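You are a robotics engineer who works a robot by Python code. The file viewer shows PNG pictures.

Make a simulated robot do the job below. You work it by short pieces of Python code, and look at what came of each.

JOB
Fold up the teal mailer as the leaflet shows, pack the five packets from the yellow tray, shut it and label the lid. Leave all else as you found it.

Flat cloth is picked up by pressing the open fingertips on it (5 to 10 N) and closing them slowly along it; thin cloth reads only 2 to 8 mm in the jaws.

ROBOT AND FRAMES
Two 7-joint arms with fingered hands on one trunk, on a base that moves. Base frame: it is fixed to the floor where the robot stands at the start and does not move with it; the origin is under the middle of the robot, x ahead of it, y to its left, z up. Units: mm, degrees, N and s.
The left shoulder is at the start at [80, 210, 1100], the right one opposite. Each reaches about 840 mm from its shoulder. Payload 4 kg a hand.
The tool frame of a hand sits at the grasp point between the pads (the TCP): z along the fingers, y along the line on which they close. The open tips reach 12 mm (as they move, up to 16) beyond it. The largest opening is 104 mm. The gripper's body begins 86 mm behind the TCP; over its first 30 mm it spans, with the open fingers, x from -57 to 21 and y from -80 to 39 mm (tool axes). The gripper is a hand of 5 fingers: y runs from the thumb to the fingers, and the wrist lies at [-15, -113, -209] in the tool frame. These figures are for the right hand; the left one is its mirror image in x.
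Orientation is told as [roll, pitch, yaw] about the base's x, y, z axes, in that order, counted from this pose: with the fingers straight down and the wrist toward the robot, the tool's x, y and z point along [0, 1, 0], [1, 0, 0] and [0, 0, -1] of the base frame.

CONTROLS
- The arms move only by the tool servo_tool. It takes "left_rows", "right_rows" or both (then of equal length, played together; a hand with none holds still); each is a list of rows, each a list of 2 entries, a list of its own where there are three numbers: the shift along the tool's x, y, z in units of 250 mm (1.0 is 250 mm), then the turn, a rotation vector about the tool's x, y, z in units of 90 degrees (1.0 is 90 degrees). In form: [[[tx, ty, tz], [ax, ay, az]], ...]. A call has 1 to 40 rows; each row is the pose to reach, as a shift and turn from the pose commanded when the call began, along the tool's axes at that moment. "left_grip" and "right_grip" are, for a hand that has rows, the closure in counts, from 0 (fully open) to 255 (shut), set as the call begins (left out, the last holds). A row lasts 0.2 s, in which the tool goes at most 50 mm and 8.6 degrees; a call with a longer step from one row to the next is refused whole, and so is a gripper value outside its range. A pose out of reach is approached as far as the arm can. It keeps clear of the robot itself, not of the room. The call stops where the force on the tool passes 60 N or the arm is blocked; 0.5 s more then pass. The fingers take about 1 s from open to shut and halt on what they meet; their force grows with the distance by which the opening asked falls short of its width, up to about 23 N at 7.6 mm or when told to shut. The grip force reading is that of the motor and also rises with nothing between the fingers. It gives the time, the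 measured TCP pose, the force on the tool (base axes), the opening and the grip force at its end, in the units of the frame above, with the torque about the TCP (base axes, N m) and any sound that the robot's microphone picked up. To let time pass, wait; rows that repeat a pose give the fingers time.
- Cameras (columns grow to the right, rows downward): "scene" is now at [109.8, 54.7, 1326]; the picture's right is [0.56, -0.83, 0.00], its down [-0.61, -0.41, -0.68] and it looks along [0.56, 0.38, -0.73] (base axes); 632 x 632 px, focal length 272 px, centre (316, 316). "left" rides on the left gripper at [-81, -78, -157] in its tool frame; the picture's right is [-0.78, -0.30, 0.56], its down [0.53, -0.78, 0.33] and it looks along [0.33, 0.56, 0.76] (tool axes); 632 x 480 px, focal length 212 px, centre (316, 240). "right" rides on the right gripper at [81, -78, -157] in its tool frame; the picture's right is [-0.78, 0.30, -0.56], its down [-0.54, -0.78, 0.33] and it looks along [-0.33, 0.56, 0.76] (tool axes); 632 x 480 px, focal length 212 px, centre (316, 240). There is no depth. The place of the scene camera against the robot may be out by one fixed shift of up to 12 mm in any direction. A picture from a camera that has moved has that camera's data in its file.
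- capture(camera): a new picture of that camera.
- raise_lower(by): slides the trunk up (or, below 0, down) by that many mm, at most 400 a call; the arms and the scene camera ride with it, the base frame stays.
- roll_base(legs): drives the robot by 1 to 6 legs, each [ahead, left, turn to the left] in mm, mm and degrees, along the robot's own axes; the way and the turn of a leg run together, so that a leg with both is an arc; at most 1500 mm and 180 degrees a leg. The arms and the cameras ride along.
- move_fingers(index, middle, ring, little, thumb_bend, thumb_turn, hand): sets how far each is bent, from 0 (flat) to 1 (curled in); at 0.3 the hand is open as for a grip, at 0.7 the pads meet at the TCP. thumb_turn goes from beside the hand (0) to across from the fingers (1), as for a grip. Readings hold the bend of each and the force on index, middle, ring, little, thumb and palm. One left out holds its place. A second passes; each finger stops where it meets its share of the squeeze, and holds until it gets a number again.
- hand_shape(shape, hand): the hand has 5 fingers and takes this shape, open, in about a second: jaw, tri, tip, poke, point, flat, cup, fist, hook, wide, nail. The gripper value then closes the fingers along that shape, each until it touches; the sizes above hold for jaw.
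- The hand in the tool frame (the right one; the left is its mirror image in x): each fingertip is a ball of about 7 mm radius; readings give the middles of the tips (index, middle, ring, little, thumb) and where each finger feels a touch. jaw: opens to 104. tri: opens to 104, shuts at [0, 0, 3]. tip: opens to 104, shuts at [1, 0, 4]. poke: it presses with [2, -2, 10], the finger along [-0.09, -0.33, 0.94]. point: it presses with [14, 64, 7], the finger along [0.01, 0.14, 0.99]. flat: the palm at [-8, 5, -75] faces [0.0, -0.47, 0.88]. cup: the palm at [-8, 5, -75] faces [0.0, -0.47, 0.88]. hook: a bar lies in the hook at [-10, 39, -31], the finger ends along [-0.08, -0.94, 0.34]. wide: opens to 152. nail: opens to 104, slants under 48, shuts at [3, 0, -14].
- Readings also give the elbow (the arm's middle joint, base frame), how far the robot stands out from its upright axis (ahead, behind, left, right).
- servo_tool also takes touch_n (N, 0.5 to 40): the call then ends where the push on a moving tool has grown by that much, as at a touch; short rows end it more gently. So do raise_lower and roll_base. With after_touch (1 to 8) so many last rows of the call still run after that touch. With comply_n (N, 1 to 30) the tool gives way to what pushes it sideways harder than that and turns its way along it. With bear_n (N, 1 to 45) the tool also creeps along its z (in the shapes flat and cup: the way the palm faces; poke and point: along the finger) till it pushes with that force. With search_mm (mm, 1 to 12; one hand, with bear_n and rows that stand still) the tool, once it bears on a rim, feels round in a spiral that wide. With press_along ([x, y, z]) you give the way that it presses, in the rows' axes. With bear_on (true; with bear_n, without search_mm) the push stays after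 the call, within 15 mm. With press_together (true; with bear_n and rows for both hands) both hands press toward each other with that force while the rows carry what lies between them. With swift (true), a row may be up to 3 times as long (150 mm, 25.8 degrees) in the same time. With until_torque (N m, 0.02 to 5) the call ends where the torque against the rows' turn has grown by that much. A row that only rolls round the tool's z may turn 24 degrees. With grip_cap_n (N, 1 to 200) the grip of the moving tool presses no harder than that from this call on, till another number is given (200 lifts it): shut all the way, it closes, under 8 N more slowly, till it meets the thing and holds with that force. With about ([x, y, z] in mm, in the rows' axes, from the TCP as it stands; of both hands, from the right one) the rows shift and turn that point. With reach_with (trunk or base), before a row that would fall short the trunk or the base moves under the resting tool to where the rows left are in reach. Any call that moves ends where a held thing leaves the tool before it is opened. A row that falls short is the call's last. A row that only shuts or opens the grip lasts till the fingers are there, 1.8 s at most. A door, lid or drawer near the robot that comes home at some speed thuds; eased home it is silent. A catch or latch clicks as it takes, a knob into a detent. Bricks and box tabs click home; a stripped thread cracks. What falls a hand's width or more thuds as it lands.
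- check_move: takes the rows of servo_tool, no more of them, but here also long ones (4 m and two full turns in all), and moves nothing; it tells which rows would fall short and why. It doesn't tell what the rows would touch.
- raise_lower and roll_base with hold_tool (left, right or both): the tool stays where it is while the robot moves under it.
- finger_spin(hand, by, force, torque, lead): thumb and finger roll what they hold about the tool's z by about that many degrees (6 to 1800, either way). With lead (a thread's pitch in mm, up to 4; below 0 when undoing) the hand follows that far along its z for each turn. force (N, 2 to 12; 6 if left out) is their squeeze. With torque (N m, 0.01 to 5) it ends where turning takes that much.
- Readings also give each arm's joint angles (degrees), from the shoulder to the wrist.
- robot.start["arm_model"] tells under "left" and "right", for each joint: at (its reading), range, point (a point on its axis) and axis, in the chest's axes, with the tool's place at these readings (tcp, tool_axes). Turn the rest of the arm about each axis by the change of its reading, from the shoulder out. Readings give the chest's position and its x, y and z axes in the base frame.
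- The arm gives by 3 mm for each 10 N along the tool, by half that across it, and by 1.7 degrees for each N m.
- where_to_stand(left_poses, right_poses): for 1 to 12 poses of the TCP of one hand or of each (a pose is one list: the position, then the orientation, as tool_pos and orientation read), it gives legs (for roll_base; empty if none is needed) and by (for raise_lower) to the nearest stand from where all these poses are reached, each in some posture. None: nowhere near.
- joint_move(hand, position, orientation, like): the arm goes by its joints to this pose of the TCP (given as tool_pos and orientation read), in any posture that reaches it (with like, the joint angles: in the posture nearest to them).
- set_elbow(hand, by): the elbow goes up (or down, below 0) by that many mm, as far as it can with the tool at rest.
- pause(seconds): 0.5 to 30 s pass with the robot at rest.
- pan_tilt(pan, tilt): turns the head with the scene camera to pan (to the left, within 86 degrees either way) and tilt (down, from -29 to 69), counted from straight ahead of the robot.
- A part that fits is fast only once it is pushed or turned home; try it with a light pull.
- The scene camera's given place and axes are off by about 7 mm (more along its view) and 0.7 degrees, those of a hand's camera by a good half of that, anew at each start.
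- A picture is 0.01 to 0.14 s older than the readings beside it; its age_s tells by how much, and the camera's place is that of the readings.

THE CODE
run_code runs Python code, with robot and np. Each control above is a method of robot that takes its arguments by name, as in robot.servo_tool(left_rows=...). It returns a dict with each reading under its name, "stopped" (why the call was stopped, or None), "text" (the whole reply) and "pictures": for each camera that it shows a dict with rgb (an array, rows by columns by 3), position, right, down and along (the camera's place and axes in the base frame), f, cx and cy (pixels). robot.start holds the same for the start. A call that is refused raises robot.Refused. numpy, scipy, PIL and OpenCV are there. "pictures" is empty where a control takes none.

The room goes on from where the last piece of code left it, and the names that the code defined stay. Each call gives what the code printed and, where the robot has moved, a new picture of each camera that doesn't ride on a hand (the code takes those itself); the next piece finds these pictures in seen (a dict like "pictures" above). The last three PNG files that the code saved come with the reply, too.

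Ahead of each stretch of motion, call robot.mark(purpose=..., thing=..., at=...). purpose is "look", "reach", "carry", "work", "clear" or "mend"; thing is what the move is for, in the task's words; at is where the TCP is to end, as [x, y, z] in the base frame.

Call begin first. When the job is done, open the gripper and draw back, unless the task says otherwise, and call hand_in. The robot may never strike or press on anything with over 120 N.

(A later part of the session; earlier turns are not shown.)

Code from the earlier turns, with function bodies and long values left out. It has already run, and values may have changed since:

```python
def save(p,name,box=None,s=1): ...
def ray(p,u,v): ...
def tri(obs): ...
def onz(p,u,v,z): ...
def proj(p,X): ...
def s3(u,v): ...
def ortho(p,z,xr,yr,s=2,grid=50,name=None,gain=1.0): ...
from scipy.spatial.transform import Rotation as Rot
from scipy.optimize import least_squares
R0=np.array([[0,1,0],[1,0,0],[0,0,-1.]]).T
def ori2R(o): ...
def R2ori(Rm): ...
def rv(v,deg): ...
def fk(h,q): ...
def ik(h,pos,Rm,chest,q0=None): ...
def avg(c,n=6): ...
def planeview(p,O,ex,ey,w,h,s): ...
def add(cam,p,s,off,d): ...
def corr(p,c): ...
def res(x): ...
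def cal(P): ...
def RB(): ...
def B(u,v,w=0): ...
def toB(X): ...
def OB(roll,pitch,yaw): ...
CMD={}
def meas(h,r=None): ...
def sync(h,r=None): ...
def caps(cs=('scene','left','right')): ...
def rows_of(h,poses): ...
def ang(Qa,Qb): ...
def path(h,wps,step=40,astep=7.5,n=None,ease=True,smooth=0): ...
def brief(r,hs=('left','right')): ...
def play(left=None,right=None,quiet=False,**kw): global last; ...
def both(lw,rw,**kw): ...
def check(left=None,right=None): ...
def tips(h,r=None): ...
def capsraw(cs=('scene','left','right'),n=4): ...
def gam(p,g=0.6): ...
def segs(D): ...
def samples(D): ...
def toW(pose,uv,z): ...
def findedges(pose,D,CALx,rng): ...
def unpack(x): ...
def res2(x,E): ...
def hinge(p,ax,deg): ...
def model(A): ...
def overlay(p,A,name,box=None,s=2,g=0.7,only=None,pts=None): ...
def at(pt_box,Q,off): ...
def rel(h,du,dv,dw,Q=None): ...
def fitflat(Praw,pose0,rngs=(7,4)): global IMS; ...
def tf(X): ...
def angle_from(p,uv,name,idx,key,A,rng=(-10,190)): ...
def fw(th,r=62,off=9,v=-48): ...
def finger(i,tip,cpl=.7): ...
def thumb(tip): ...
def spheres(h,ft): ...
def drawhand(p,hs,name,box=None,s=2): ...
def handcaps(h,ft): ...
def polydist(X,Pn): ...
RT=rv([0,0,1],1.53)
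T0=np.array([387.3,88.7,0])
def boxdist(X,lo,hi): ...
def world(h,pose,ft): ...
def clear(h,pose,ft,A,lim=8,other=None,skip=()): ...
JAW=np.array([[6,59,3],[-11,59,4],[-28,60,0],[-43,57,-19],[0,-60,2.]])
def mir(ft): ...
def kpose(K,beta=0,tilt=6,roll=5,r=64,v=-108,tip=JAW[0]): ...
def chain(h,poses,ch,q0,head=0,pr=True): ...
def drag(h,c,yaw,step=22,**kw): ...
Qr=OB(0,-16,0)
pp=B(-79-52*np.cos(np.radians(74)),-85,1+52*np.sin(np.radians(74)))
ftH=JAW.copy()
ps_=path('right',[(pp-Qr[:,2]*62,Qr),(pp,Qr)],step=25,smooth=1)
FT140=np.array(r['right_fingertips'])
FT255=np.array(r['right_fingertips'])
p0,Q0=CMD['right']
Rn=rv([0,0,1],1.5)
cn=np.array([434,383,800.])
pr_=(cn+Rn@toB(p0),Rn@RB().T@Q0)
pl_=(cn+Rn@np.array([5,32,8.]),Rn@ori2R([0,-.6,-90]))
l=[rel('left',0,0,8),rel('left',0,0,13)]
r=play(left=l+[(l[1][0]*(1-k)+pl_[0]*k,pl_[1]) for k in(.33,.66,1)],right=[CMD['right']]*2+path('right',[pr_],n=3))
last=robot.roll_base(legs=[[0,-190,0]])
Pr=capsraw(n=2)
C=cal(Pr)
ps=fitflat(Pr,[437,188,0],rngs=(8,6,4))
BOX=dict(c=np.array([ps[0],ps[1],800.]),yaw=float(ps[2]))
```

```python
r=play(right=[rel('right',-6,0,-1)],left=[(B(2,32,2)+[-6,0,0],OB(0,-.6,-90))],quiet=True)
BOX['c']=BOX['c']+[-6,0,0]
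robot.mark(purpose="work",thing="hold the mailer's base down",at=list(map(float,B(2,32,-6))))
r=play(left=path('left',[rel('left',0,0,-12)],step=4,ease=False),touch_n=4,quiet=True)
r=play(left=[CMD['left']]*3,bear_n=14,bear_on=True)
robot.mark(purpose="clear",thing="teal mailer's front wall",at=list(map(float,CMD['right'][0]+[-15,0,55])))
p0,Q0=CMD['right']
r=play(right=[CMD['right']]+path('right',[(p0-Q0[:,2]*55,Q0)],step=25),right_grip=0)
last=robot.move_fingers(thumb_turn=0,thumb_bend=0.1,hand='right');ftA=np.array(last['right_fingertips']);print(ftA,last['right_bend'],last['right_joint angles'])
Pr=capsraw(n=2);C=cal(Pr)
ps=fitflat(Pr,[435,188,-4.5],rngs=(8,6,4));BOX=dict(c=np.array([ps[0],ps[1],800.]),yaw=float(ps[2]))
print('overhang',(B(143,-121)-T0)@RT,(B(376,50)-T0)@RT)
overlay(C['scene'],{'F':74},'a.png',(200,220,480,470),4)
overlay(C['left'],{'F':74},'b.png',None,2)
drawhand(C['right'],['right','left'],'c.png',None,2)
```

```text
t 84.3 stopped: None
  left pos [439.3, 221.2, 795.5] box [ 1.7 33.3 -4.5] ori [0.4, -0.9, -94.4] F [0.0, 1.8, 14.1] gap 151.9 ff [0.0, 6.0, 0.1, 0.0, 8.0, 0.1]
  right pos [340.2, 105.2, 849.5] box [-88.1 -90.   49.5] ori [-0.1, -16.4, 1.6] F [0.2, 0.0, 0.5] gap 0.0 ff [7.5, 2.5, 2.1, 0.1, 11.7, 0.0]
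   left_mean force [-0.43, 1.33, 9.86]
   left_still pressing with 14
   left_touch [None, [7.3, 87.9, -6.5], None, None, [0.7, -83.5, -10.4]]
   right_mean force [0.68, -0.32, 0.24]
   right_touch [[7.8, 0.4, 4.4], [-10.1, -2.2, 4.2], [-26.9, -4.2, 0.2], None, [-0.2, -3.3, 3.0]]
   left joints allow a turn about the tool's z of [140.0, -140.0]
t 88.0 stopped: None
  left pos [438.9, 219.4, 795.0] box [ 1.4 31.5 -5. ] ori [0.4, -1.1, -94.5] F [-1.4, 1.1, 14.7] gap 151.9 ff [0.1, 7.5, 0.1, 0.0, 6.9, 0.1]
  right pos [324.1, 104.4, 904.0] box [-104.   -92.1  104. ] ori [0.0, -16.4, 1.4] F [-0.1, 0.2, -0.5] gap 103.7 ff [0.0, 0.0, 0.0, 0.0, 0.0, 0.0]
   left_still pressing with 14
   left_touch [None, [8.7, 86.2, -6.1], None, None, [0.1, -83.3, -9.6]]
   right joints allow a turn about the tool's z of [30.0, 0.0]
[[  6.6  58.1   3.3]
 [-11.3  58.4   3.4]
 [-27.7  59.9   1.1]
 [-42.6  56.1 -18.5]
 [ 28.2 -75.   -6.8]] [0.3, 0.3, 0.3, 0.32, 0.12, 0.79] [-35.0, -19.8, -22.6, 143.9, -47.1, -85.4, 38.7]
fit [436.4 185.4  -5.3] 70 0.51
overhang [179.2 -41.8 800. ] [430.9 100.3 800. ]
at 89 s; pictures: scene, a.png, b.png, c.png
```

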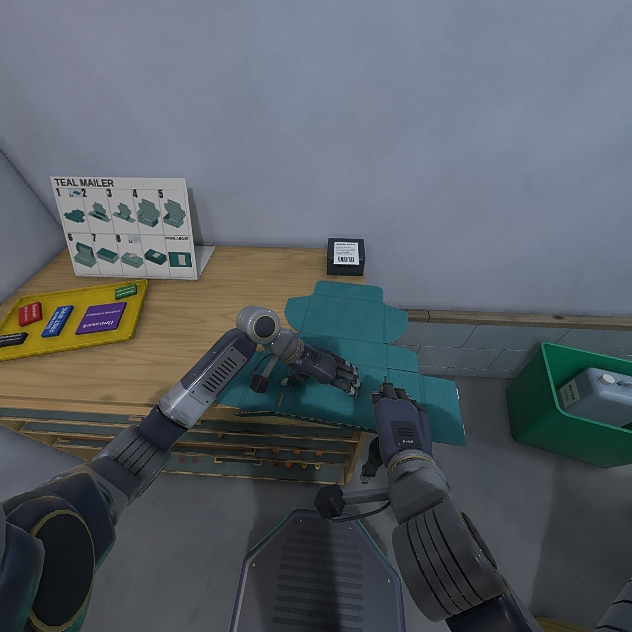

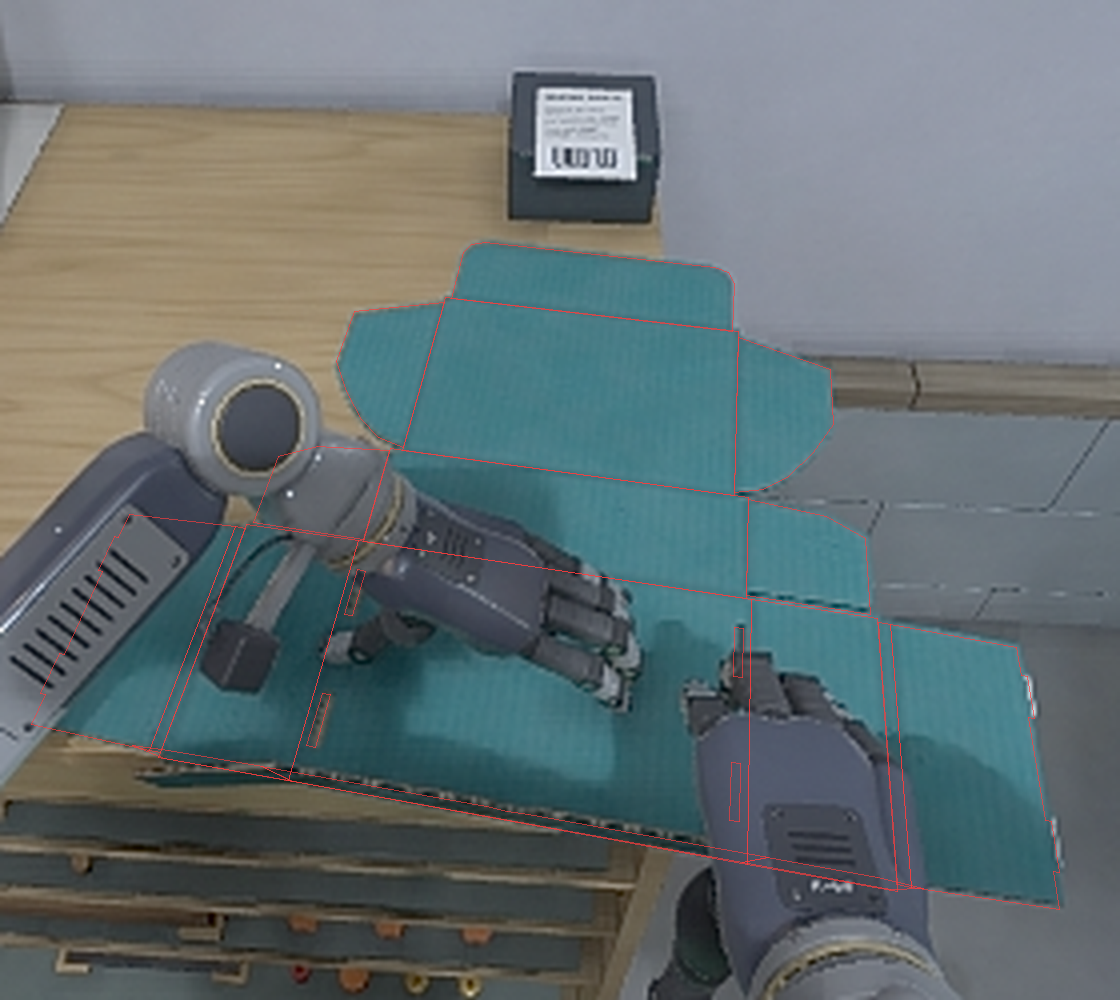

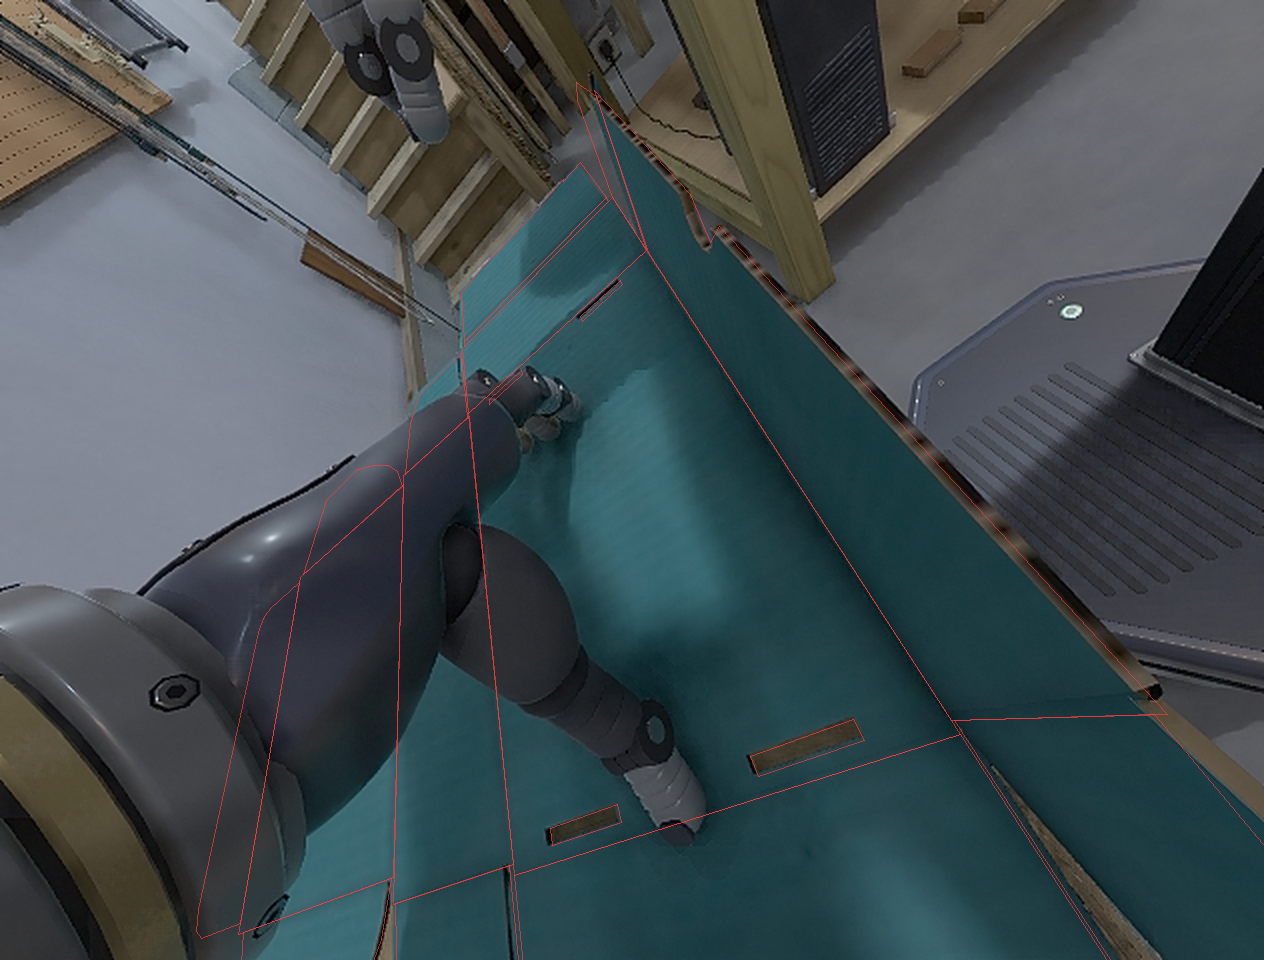

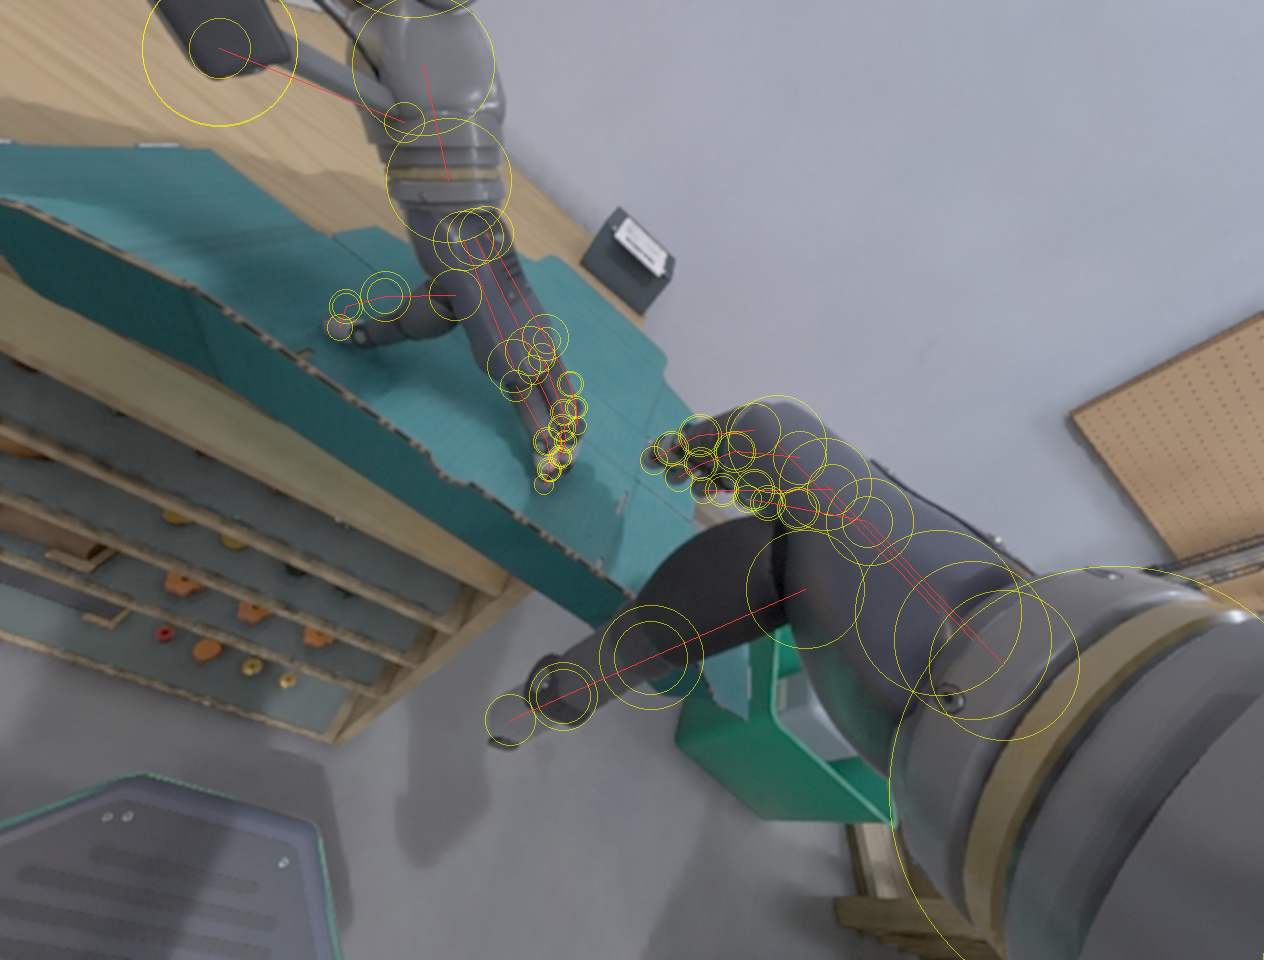

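```python
def jpath(h,q0,q1,ch,n=40):
    return [(lambda o:(o[0]+ch,o[1]))(fk(h,np.array(q0)*(1-t)+np.array(q1)*t)) for t in np.linspace(0,1,n+1)[1:]]
ch=np.array(last['chest position']);print(ch)
ftB=ftA.copy();ftB[4]=[55,-5,-55]
p_,Q_=kpose(0,0,v=-100,r=66);pre=(p_+RB()@np.array([8,-118,-20.]),Q_)
preH=(pre[0]+[0,0,120],Q_)
q1,e,el=ik('right',*preH,ch,[30,45,-40,30,115,-100,65]);print(q1,e,el)
jp=jpath('right',last['right_joint angles'],q1,ch,12)
for p in jp: print(p[0],R2ori(p[1]),clear('right',p,ftB,{'F':74},lim=20,other=('left',meas('left'),last['left_fingertips']))[:3],clear('right',p,ftA,{'F':74},lim=20)[:1])
print(clear('right',pre,ftB,{'F':74},lim=20))
```

```text
[  21.7  189.8 1158.4]
[  40.5   54.5  -38.9   15.7  119.8 -115.    62.8] 0.00862824918656435 [ 270.6 -184.   971.8]
[319.6 145.8 842.8] [ 3.3 -4.5  2.1] [(30, 'f0.2', 'other f0.0')] []
[315.9 178.3 792.5] [6.6 7.8 2.2] [(-8, 'f0.1', 'base'), (-8, 'f1.1', 'base'), (-8, 'f2.1', 'base')] [(-8, 'f0.1', 'base')]
[314.  200.3 754.2] [10.  20.5  1.8] [(-17, 'palm', 'F'), (-10, 'f2.0', 'base'), (-9, 'f1.0', 'base')] [(-17, 'palm', 'F')]
[315.9 212.6 729.4] [14.  33.3  0.9] [(-31, 'ring', 'F'), (-16, 'palm', 'base'), (-12, 'palm', 'table')] [(-31, 'ring', 'F')]
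[323.3 216.3 718.8] [19.1 46.1  0.2] [(-29, 'palm', 'table'), (-24, 'f0.0', 'table'), (-21, 'f1.0', 'table')] [(-29, 'palm', 'table')]
[338.4 211.7 722. ] [26.9 58.6  1. ] [(-49, 'palm', 'table'), (-42, 'f0.0', 'table'), (-37, 'cam', 'other palm')] [(-49, 'palm', 'table')]
[362.6 198.5 738. ] [42.3 70.1  8.2] [(-71, 'palm', 'table'), (-63, 'f0.0', 'table'), (-54, 'f1.0', 'table')] [(-71, 'palm', 'table')]
[396.4 174.7 764.7] [81.3 77.8 37.7] [(-70, 'f0.0', 'table'), (-62, 'f0.1', 'table'), (-58, 'f1.0', 'table')] [(-70, 'f0.0', 'table')]
[438.2 137.  799.6] [135.3  75.3  81. ] [(-63, 'f0.1', 'table'), (-63, 'f0.2', 'table'), (-56, 'f1.2', 'table')] [(-63, 'f0.1', 'table')]
[483.8  82.1 840.5] [158.9  66.3  92.5] [(-21, 'f1.2', 'table'), (-20, 'f0.2', 'table'), (-16, 'palm', 'EKr')] [(-21, 'f1.2', 'table')]
[525.8   7.2 885.4] [168.4  56.4  88.7] [(2, 'palm', 'Ir'), (5, 'f1.0', 'EKr'), (6, 'f1.1', 'EKr')] [(2, 'palm', 'Ir')]
[554.8 -87.2 933. ] [172.8  46.6  78.9] [] []
[]
at 89 s; pictures: none, as the robot has not moved
```

```python
p_,Q_=kpose(0,-3,v=-100,r=66);pre=(p_+RB()@np.array([12,-118,-20.]),Q_);preH=(pre[0]+[0,0,105],Q_)
Qs=[ori2R([10,0,25]),ori2R([45,25,35]),ori2R([115,45,60])]
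wp=[(np.array([385,10,945.]),Qs[0]),(np.array([450,-60,945.]),Qs[1]),(np.array([515,-95,930.]),Qs[2]),preH]
pp_=path('right',wp,step=35,astep=8,smooth=2);print(len(pp_))
o=chain('right',pp_,ch,last['right_joint angles'],pr=False)
for p,(q,e,el) in zip(pp_,o): print(p[0],q,round(e,1),clear('right',p,ftB,{'F':74},lim=15,other=('left',meas('left'),last['left_fingertips']))[:2],clear('right',p,ftA,{'F':74},lim=15)[:1])
check(right=pp_)
```

```text
24
[337.   88.1 909.4] [ 11.6 -26.9 -46.7 146.7 -33.5 -75.   11.4] 0.0 [] []
[349.5  67.8 918.7] [-88.2 -18.4  63.2 147.    2.5 -93.7  24.6] 3.2 [] []
[363.7  44.9 928.9] [-101.1  -39.1   91.4  143.3   35.9  -90.    29.5] 0.0 [] []
[378.   23.  937.6] [-101.4  -50.2  101.6  135.2   58.2  -85.6   23.2] 0.0 [] []
[391.4   4.7 942.8] [-103.3  -55.6  107.   125.7   71.7  -85.8   17.8] 0.0 [] []
[404.1 -10.4 944.7] [-105.8  -59.1  109.6  116.    80.8  -87.4   15.2] 0.0 [] []
[416.5 -23.9 945. ] [-107.   -66.   106.6  106.    91.4  -85.1   12.5] 0.9 [] []
[428.6 -36.9 945. ] [-107.   -66.   106.5   98.3   97.3  -87.1    8.9] 13.2 [] []
[440.4 -49.  944.7] [-107.   -66.   106.    91.5  102.3  -89.1    6.7] 27.6 [] []
[451.1 -58.6 943.9] [-107.   -66.   105.    85.8  106.7  -90.6    6.4] 41.5 [] []
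[460.4 -65.3 942.5] [-107.   -66.   103.6   81.1  110.8  -91.4    8.5] 51.1 [] []
[468.9 -70.2 940.6] [-107.   -66.   101.8   76.9  115.1  -91.8   11.1] 60.1 [] []
[477.3 -74.7 938.7] [-107.   -66.    99.7   73.1  119.5  -92.2   14.2] 68.6 [] []
[485.7 -79.2 936.8] [-107.   -66.    97.5   69.5  124.2  -92.5   17.7] 76.4 [] []
[494.  -83.7 934.8] [-107.   -66.    95.    66.3  129.2  -92.7   21.5] 83.5 [] []
[502.4 -88.  932.9] [-107.   -66.    92.2   63.4  134.5  -92.8   25.6] 89.6 [] []
[510.5 -91.4 931. ] [-107.   -65.4   90.    60.9  139.2  -93.    30.4] 94.6 [] []
[518.1 -93.  929. ] [-107.   -63.1   90.    58.9  141.8  -93.2   36.3] 94.7 [] []
[525.3 -92.8 927. ] [-107.   -60.9   90.    57.5  144.1  -92.3   42.3] 89.9 [] []
[532.3 -91.6 925. ] [-107.   -58.8   90.    56.4  146.3  -91.    48.1] 83.6 [] []
[539.3 -90.2 923. ] [-107.   -56.9   90.    55.8  148.3  -89.4   53.8] 76.3 [] []
[546.  -88.9 921. ] [-107.   -55.1   90.    55.3  150.2  -87.5   59.3] 67.9 [] []
[551.9 -87.7 919.3] [-107.   -53.5   90.    55.1  151.9  -85.4   64.6] 58.2 [] []
[556.6 -86.8 918. ] [-107.   -52.7   90.    55.2  152.7  -83.8   67.2] 54.3 [] []
right hand would fall short: row 1, 2, 3, 4, 5, 6, 7, 8, 9, 10, 11, 12, 13, 14, 15, 16, 17, 18, 19, 20, 21, 22, 23, 24 (row 1: the arm would meet the robot's body; short by 18.0 mm and 3.0 degrees; another posture of the arm reaches the last pose; with reach_with the robot looks for a place from which the rows are in reach)
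right fingertips at the last pose, as now bent (base frame): [[571.0, -47.0, 880.0], [555.0, -43.0, 878.0], [539.0, -42.0, 874.0], [522.0, -56.0, 863.0], [570.0, -146.0, 972.0]]
at 89 s; pictures: scene
```

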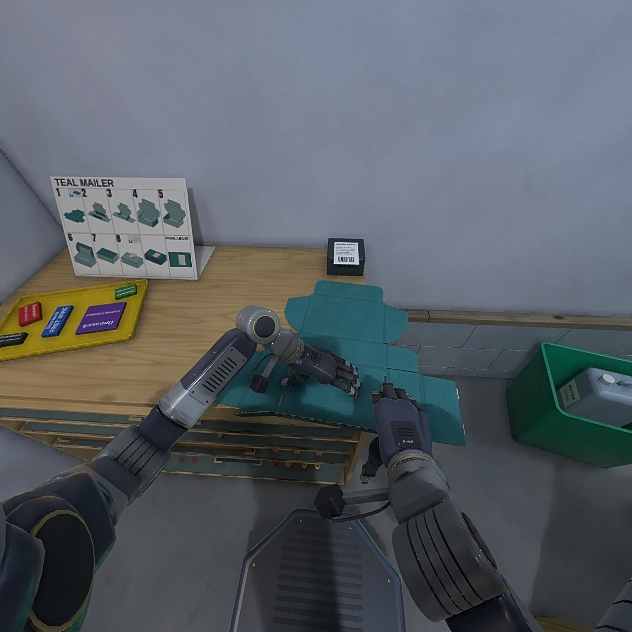

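```python
wp=[(np.array([420,75,930.]),ori2R([0,-12,3])),(np.array([490,10,945.]),ori2R([15,5,30])),(np.array([530,-45,945.]),ori2R([50,28,42])),(np.array([545,-85,932.]),ori2R([115,47,62])),preH]
pp_=path('right',wp,step=40,astep=8,smooth=2);print(len(pp_))
o=chain('right',pp_,ch,last['right_joint angles'],pr=False)
for p,(q,e,el) in zip(pp_,o): print(p[0],q,round(e,1),clear('right',p,ftB,{'F':74},lim=15,other=('left',meas('left'),last['left_fingertips']))[:2],clear('right',p,ftA,{'F':74},lim=15)[:1])
check(right=pp_)
```

```text
27
[351.3  96.8 909.3] [ 19.7 -26.1 -57.3 143.  -40.6 -74.3  14. ] 0.0 [] []
[380.3  87.1 918. ] [ 50.  -24.3 -76.1 141.  -32.3 -79.5   0.6] 0.0 [] []
[409.1  75.3 926.3] [ 77.8 -32.5 -91.9 137.6 -29.  -82.4 -15.5] 0.0 [] []
[431.6  62.1 932.2] [100.8 -45.7 -98.6 133.1 -24.9 -91.2 -37.2] 0.0 [] []
[448.7  48.2 936.1] [107.  -66.  -92.6 129.3 -33.4 -88.1 -58.9] 17.3 [] []
[463.9  34.1 939.4] [107.  -66.  -93.2 127.7 -34.7 -87.5 -60.6] 49.4 [] []
[478.1  20.5 942.2] [107.  -66.  -93.7 126.3 -36.  -87.2 -62.7] 80.8 [] []
[490.2   7.8 944.1] [107.  -66.  -94.2 125.  -38.  -87.2 -63.2] 110.2 [] []
[499.7  -3.6 944.9] [107.  -66.  -94.6 123.9 -40.5 -87.1 -59.7] 137.1 [] []
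[507.7 -14.4 945. ] [107.  -66.  -94.7 123.  -42.5 -87.3 -56.5] 163.3 [] []
[515.4 -25.  945. ] [107.  -66.  -94.6 122.3 -44.3 -87.7 -53.5] 189.4 [] []
[522.6 -35.1 944.8] [107.  -66.  -94.4 121.7 -45.8 -88.2 -50.6] 215.2 [] []
[528.3 -43.9 944.2] [107.  -66.  -94.  121.3 -46.7 -89.  -47.3] 239.4 [] []
[531.9 -50.7 942.9] [107.  -66.  -92.5 122.  -45.2 -89.3 -41.1] 257.7 [] []
[534.3 -56.4 941.3] [107.  -66.  -90.7 122.9 -42.9 -89.9 -34.2] 274.2 [] []
[536.3 -61.8 939.5] [  26.    80.7 -121.7    7.1  164.  -115.   -11.3] 1.9 [] []
[538.3 -67.3 937.8] [  28.3   79.3 -119.1    8.6  164.  -115.    -5.2] 12.8 [] []
[540.4 -72.7 936. ] [  30.6   77.7 -116.2    9.8  164.  -115.     1.2] 22.4 [] []
[542.4 -77.8 934.2] [  32.9   75.9 -113.    10.9  164.  -115.     7.9] 30.5 [] []
[544.4 -82.  932.4] [  34.9   73.8 -109.6   11.8  164.  -115.    14.9] 36.5 [] []
[546.3 -84.4 930.3] [  36.5   71.3 -105.6   11.8  164.  -115.    21.8] 36.3 [] []
[548.2 -85.4 928.1] [  37.7   68.6 -101.4   11.3  164.  -115.    28.4] 32.3 [] []
[550.1 -85.8 925.9] [  38.4   66.1  -97.3   10.4  164.  -115.    34.7] 26.2 [] []
[552.  -86.1 923.6] [  38.7   63.7  -93.4    9.3  164.  -115.    40.7] 18.5 [] []
[553.8 -86.4 921.4] [  38.7   61.6  -89.6    7.9  164.  -115.    46.4] 9.3 [] []
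[555.3 -86.6 919.5] [  38.8   56.9  -49.5    9.1  128.6 -115.    54.7] 0.0 [] []
[556.6 -86.8 918. ] [  40.7   52.1  -34.    16.5  115.4 -112.9   61.8] 0.0 [] []
right hand would fall short: row 17, 18, 19, 20, 21, 22, 23, 24, 25, 26, 27 (row 17: joint 6 at its end (1 is at the shoulder); short by 7.0 mm and 9.0 degrees; another posture of the arm reaches the last pose; with reach_with the robot looks for a place from which the rows are in reach)
right fingertips at the last pose, as now bent (base frame): [[571.0, -47.0, 880.0], [555.0, -43.0, 878.0], [539.0, -42.0, 874.0], [522.0, -56.0, 863.0], [570.0, -146.0, 972.0]]
at 89 s; pictures: scene
```

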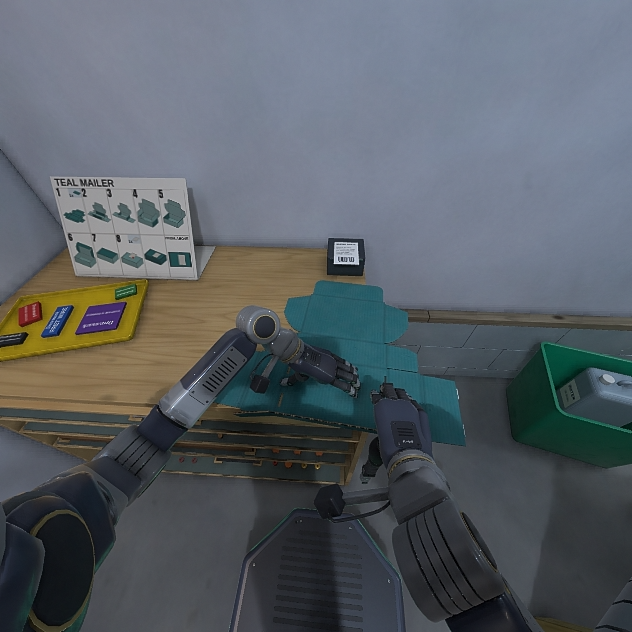

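```python
A0=np.array([.6045,0,-.7966])
def ypr(yaw,pitch,rho): return rv([0,0,1],yaw)@rv([0,1,0],pitch)@rv(A0,rho)@R0
def toypr(Q):
    a=Q@np.array([0,.6045,.7966]);yaw=np.degrees(np.arctan2(a[1],a[0]));pitch=np.degrees(np.arcsin(-a[2])-np.arcsin(.7966))
    M=(rv([0,0,1],yaw)@rv([0,1,0],pitch)).T@Q@R0.T;return np.array([yaw,pitch,np.degrees(Rot.from_matrix(M).as_rotvec()@A0)])
print(toypr(preH[1]),toypr(kpose(90,12)[1]),toypr(CMD['right'][1]))
e_=toypr(preH[1]);e_[2]=e_[2]%360;s_=toypr(CMD['right'][1])
pos=[CMD['right'][0],[420,80,930],[480,25,950],[525,-30,950],[548,-70,938],preH[0]]
wp=[]
for i,(fy,fp,fr) in enumerate([(.08,0,.05),(.38,.15,.22),(.65,.5,.47),(.85,.85,.75),(1,1,1)]):
    wp.append((np.array(pos[i+1],float),ypr(*(s_+(e_-s_)*[fy,fp,fr]))))
pp_=path('right',wp,step=40,astep=8,smooth=2);print(len(pp_))
for p in pp_:
    c_=clear('right',p,ftB,{'F':74},lim=15,other=('left',meas('left'),last['left_fingertips']))[:2]+clear('right',p,ftA,{'F':74},lim=15)[:1]
    if c_: print(p[0],c_)
check(right=pp_)
```

```text
[ 81.7 -58.8 175. ] [ 90.8 -40.9  86.3] [  1.6 -16.3  -0. ]
25
every row is in reach
right fingertips at the last pose, as now bent (base frame): [[571.0, -47.0, 880.0], [555.0, -43.0, 878.0], [539.0, -42.0, 874.0], [522.0, -56.0, 863.0], [570.0, -146.0, 972.0]]
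at 89 s; pictures: scene
```

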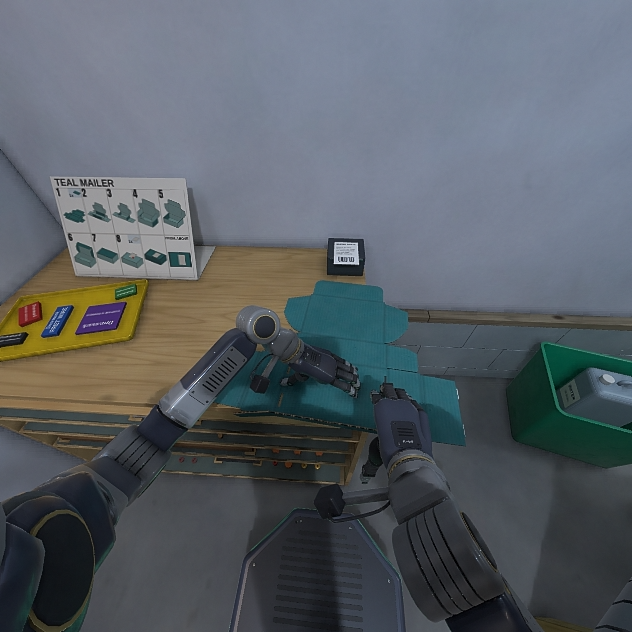

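```python
robot.mark(purpose="reach",thing="teal mailer's back wall",at=list(map(float,kpose(0,-3,v=-100,r=66)[0])))
r=play(right=pp_);ftB=np.array(r['right_fingertips']);print(ftB,r['right_bend'],r['right_joint angles'],r['right_elbow'],r['chest position'])
for dz in(0,50,105): print(dz,clear('right',(CMD['right'][0]-[0,0,dz],CMD['right'][1]),ftB,{'F':74},lim=20))
for K,be in((0,-3),(20,0),(45,5),(70,10),(90,12),(115,15),(138,15)):
    print(K,clear('right',kpose(K,be,v=-100,r=66),ftB,{'F':74,'K':K}))
```

```text
t 95.4 stopped: None
  left pos [438.9, 218.9, 794.8] box [-0.6 33.6 -5.2] ori [0.4, -1.2, -94.5] F [-1.2, 1.3, 13.4] gap 151.9 ff [0.1, 7.7, 0.0, 0.0, 6.2, 0.0]
  right pos [555.8, -87.6, 920.7] box [ 144.1 -260.8  120.7] ori [172.5, 46.5, 75.5] F [0.3, -0.8, 0.6] gap 154.6 ff [0.0, 0.0, 0.1, 0.0, 0.1, 0.0]
   left_still pressing with 14
   left_touch [None, [8.0, 86.8, -6.1], None, None, [-0.7, -84.6, -10.1]]
   right joints allow a turn about the tool's z of [0.0, -120.0]
[[  6.6  58.1   3.3]
 [-11.3  58.4   3.4]
 [-27.7  59.9   1.1]
 [-44.   55.1 -17.7]
 [107.  -42.3 -88.5]] [0.3, 0.3, 0.3, 0.31, 0.03, 0.04] [39.0, 49.7, -16.3, 19.5, 100.1, -115.2, 63.9] [269.0, -163.0, 950.3] [21.3, 189.1, 1158.9]
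0 []
50 []
105 []
0 [(-1, 'f0.2', 'K'), (1, 'f1.2', 'K'), (5, 'f0.2', 'L'), (5, 'f2.2', 'K')]
20 [(-1, 'f0.2', 'K'), (1, 'f1.2', 'K'), (5, 'f0.2', 'L'), (5, 'f2.2', 'K')]
45 [(-1, 'f0.2', 'K'), (1, 'f1.2', 'K'), (4, 'f0.2', 'L'), (5, 'f2.2', 'K')]
70 [(-1, 'f0.2', 'K'), (1, 'f1.2', 'K'), (4, 'f0.2', 'L'), (5, 'f2.2', 'K')]
90 [(-1, 'f0.2', 'K'), (1, 'f1.2', 'K'), (4, 'f0.2', 'L'), (5, 'f2.2', 'K')]
115 [(-1, 'f0.2', 'K'), (1, 'f1.2', 'K'), (4, 'f0.2', 'L'), (5, 'f2.2', 'K')]
138 [(-1, 'f0.2', 'K'), (1, 'f1.2', 'K'), (4, 'f0.2', 'L'), (5, 'f2.2', 'K')]
at 95 s; pictures: scene
```

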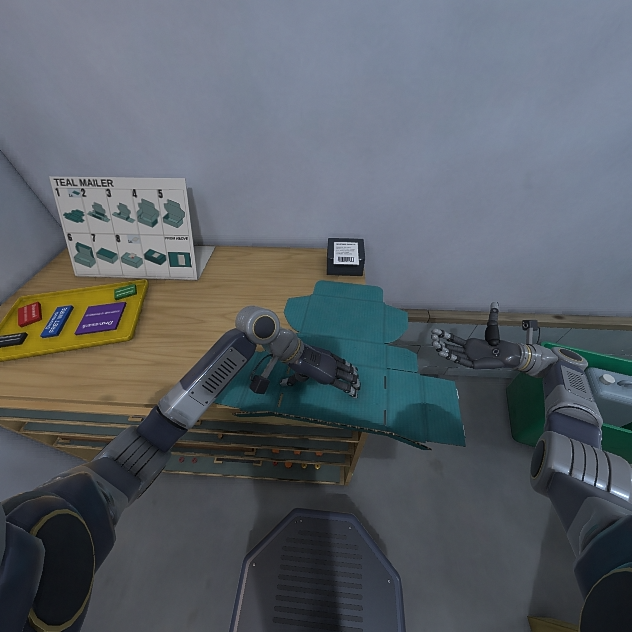

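```python
last=robot.raise_lower(by=-110,hold_tool='left');brief(last);sync('right');sync('left')
print(toB(tips('right')),last['chest position'])
C=caps()
overlay(C['scene'],{'F':74},'a.png',(200,200,600,470),3)
overlay(C['right'],{'F':74},'b.png',None,2,pts=tips('right'))
rp=path('right',[kpose(-9,-3,v=-125,r=67),kpose(-7,-3,v=-103,r=66)],step=30)+[kpose(K,be,v=-102,r=66) for K,be in zip(np.linspace(-2,84,14),np.linspace(-3,12,14))]
for p in rp[:7]: print(clear('right',p,ftB,{'F':74}))
check(right=rp)
```

```text
t 97.5 stopped: None
  left pos [438.5, 218.9, 794.7] box [-1.  33.6 -5.3] ori [0.4, -1.0, -94.6] F [-0.4, 0.9, 12.9] gap 151.9 ff [0.0, 6.7, 0.0, 0.0, 6.1, 0.1]
  right pos [555.6, -87.3, 810.8] box [ 143.9 -260.5   10.8] ori [172.5, 46.5, 75.5] F [0.6, 0.3, 0.1] gap 154.6 ff [0.1, 0.1, 0.0, 0.1, 0.0, 0.0]
   left_still pressing with 14
   left_touch [None, [9.0, 87.4, -7.0], None, None, [-0.1, -83.7, -9.8]]
[[ 156.8 -219.1  -28.5]
 [ 139.  -217.6  -30.3]
 [ 122.9 -217.2  -34.4]
 [ 106.3 -232.6  -48. ]
 [ 246.8 -360.9   -9.3]] [24.0, 188.5, 1050.2]
[]
[]
[]
[(8, 'f1.2', 'K')]
[(7, 'f0.2', 'K'), (7, 'f1.2', 'K')]
[(1, 'f0.2', 'K'), (2, 'f1.2', 'K'), (6, 'f0.2', 'L'), (6, 'f2.2', 'K')]
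[(-6, 'f0.2', 'K'), (-3, 'f1.2', 'K'), (2, 'f0.2', 'L'), (2, 'f2.2', 'K'), (3, 'f0.1', 'K'), (4, 'f0.1', 'EKr'), (5, 'f0.2', 'EKr'), (5, 'f0.2', 'Wr'), (6, 'f0.1', 'L'), (7, 'f0.1', 'Wr'), (7, 'f2.1', 'K'), (8, 'f2.1', 'EKr')]
every row is in reach
right fingertips at the last pose, as now bent (base frame): [[519.0, 75.0, 865.0], [519.0, 73.0, 848.0], [521.0, 68.0, 833.0], [530.0, 48.0, 819.0], [502.0, -37.0, 991.0]]
at 97 s; pictures: scene, a.png, b.png
```

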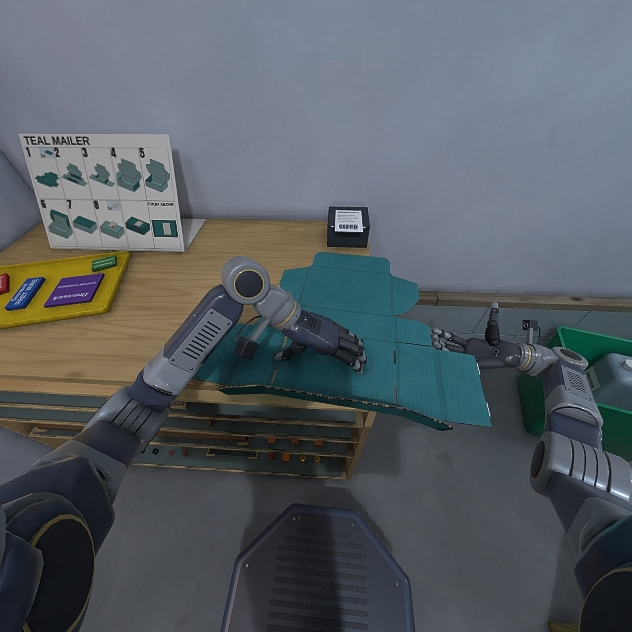

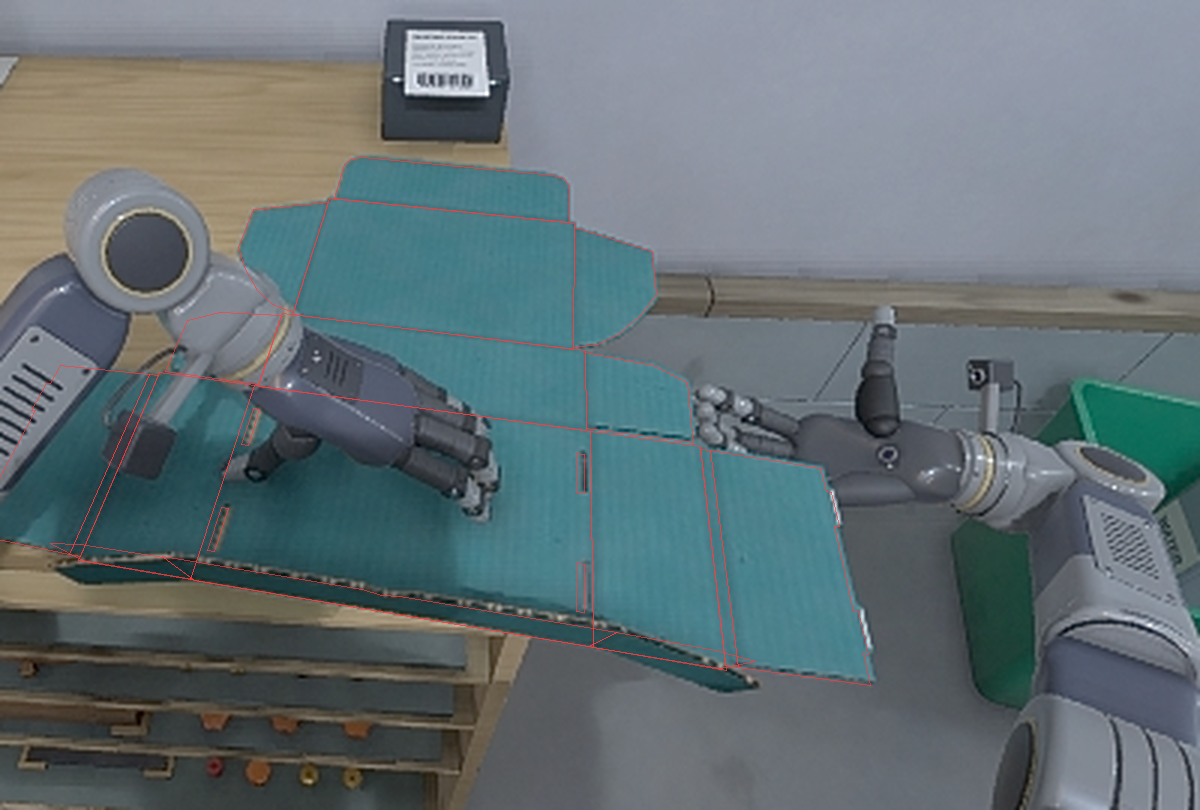

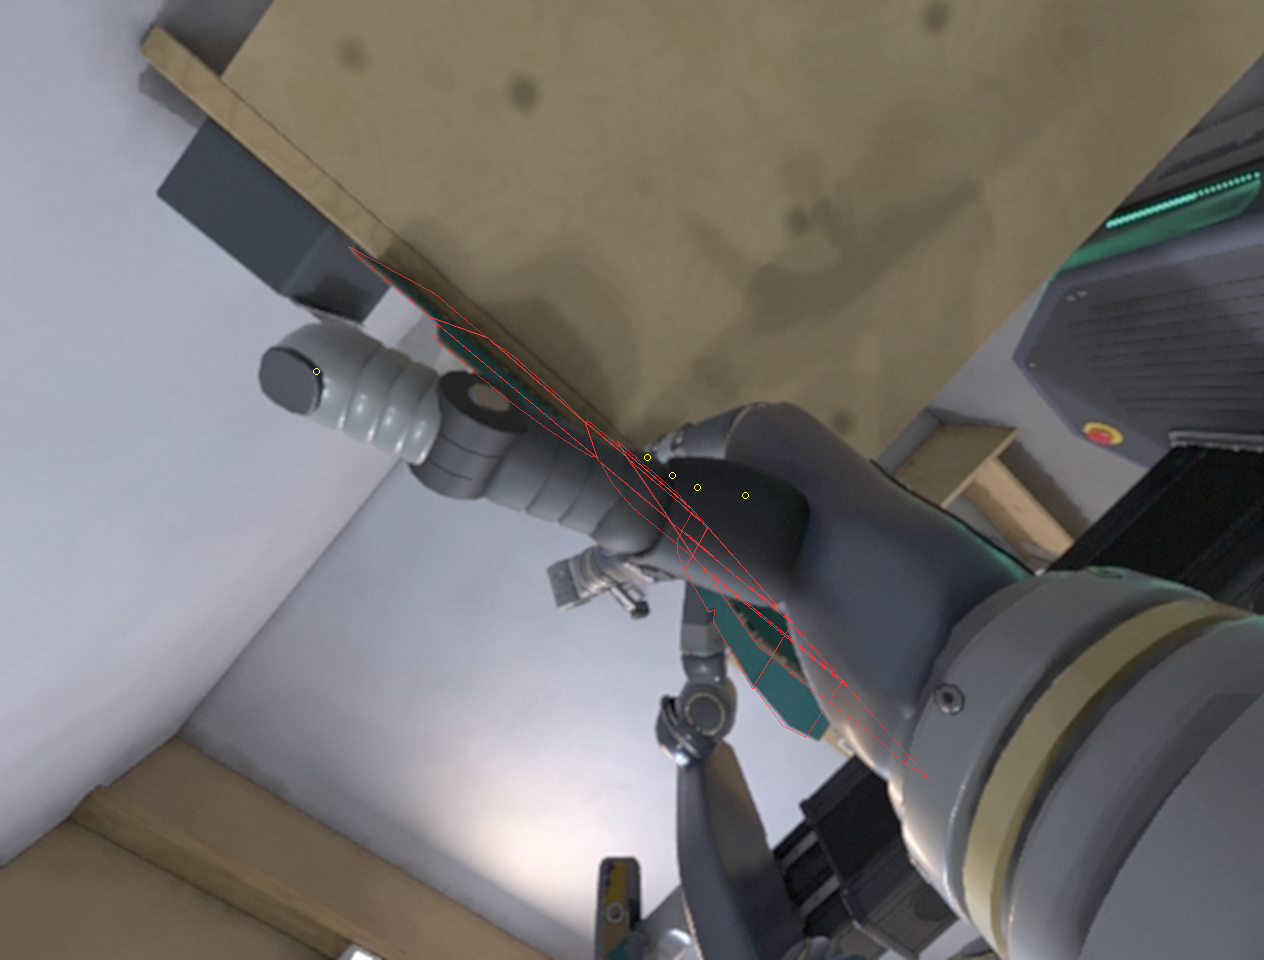

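```python
r=play(right=rp[:5],quiet=True)
robot.mark(purpose="work",thing="fold the back wall up",at=list(map(float,rp[-1][0])))
r=play(right=rp[5:11])
C=caps(('scene',));overlay(C['scene'],{'F':74,'K':31},'a.png',(200,150,600,470),3)
```

```text
t 101.2 stopped: None
  left pos [438.8, 219.5, 796.1] box [-0.8 34.2 -3.9] ori [0.5, -1.3, -94.4] F [-0.9, 1.2, 14.3] gap 151.9 ff [0.0, 8.3, 0.0, 0.0, 6.6, 0.0]
  right pos [534.9, 28.6, 854.2] box [ 112.6 -147.    54.2] ori [132.5, 37.8, 54.0] F [2.6, -1.9, -5.2] gap 157.1 ff [5.2, 0.9, 0.0, 0.0, 0.0, 0.1]
   left_still pressing with 14
   left_touch [None, [11.8, 87.0, -6.0], None, None, [-0.1, -84.4, -10.0]]
   right_touch [[7.0, 60.3, 3.6], [-9.0, 57.4, 8.5], None, None, None]
   right joints allow a turn about the tool's z of [30.0, -100.0]
at 101 s; pictures: scene, a.png
```

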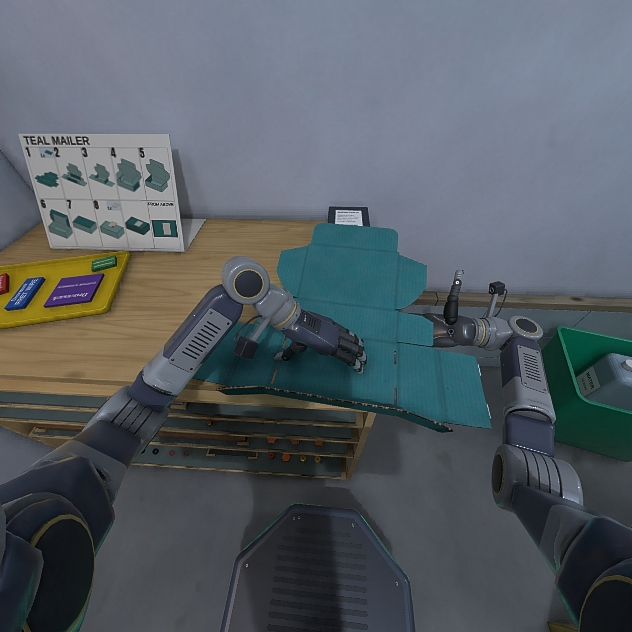

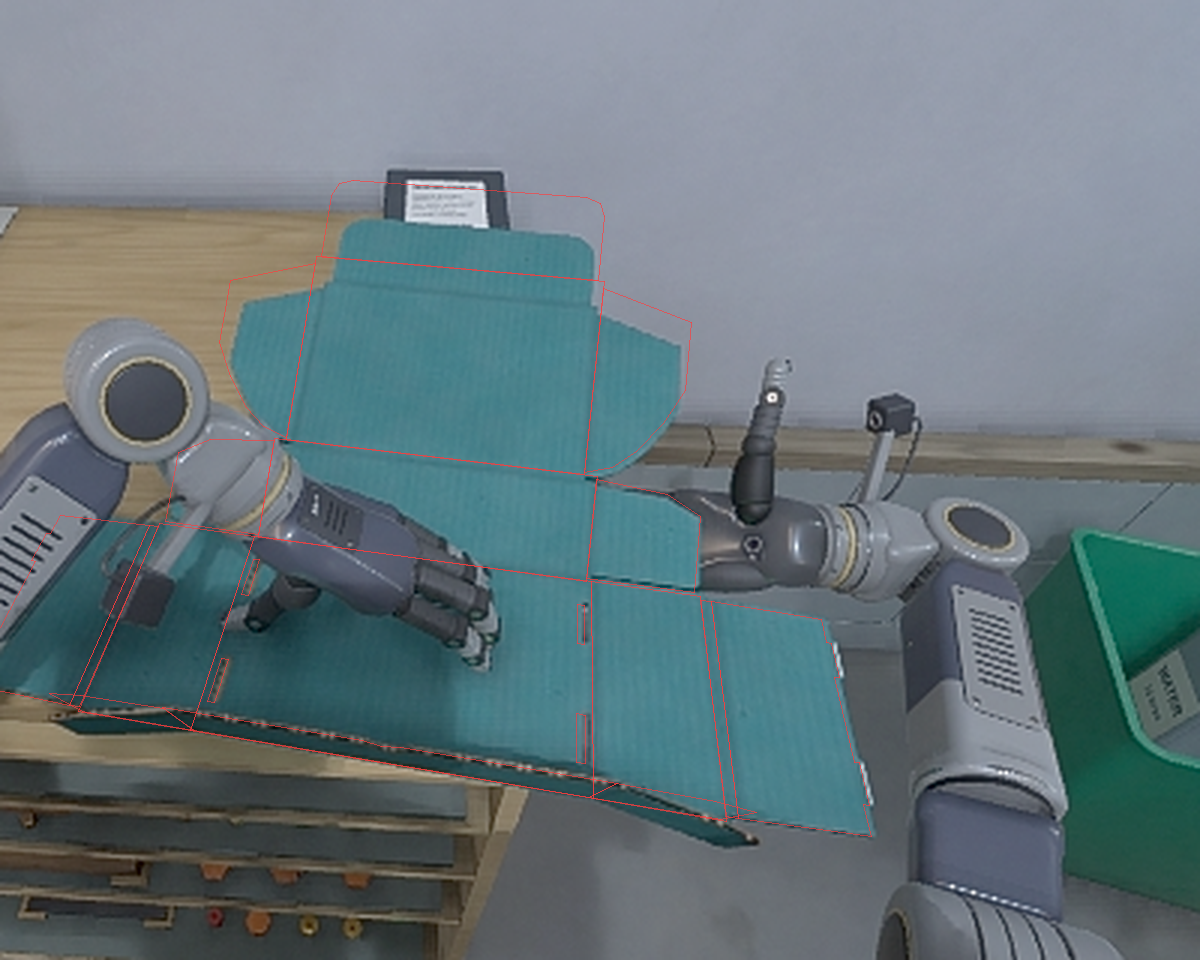

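```python
def fitA(obs,A,keys_,pose=False,x0=None):
    global BOX
    B0=dict(BOX)
    def f(x):
        global BOX
        A2={**A,**dict(zip(keys_,x))};M=model(A2)
        if pose: BOX=dict(c=B0['c']+[x[-3],x[-2],0],yaw=B0['yaw']+x[-1])
        out=np.concatenate([proj(p,BOX['c']+RB()@(M[n][i] if isinstance(i,int) else (M[n][i[0]]+M[n][i[1]])/2))-np.array(uv) for p,n,i,uv in obs])
        return np.r_[out,1e-3*(x-xi)]
    xi=np.array([A.get(k,0.) for k in keys_]+([0,0,0] if pose else []),float)
    s=least_squares(f,xi,loss='soft_l1');f(s.x);print(dict(zip(keys_,np.round(s.x,1))),BOX if pose else '',np.round(s.fun[:-len(xi)],1))
    return {**A,**dict(zip(keys_,map(float,s.x)))}
Sc=C['scene'];z=lambda u,v:(200+u/3,150+v/3)
A=fitA([(Sc,'Wr',5,z(681,347)),(Sc,'Wl',5,z(244,304)),(Sc,'L',1,z(597,308)),(Sc,'L',2,z(328,284)),(Sc,'K',1,z(595,480)),(Sc,'T',3,z(578,236)),(Sc,'T',4,z(362,220))],{'F':74,'K':30,'L':-10},['K','L','T'])
M=model(A);print([(B(*M['T'][i])-T0)@RT for i in(3,4)])
Pr=capsraw(n=4);C=cal(Pr)
overlay(C['scene'],A,'a.png',(270,190,440,320),7)
overlay(C['left'],A,'b.png',(0,100,330,400),4)
overlay(C['right'],A,'c.png',(0,0,400,300),3)
```

```text
{'K': np.float64(23.4), 'L': np.float64(-4.6), 'T': np.float64(3.8)}  [-1.3 -0.6 -1.  -0.3 -1.2  0.3 -1.7  0.  -0.2  0.1 -1.1  0.2 -1.  -0.3]
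[array([394.5, -38.4, 906.7]), array([416.4, 144.3, 906.7])]
at 101 s; pictures: a.png, b.png, c.png
```

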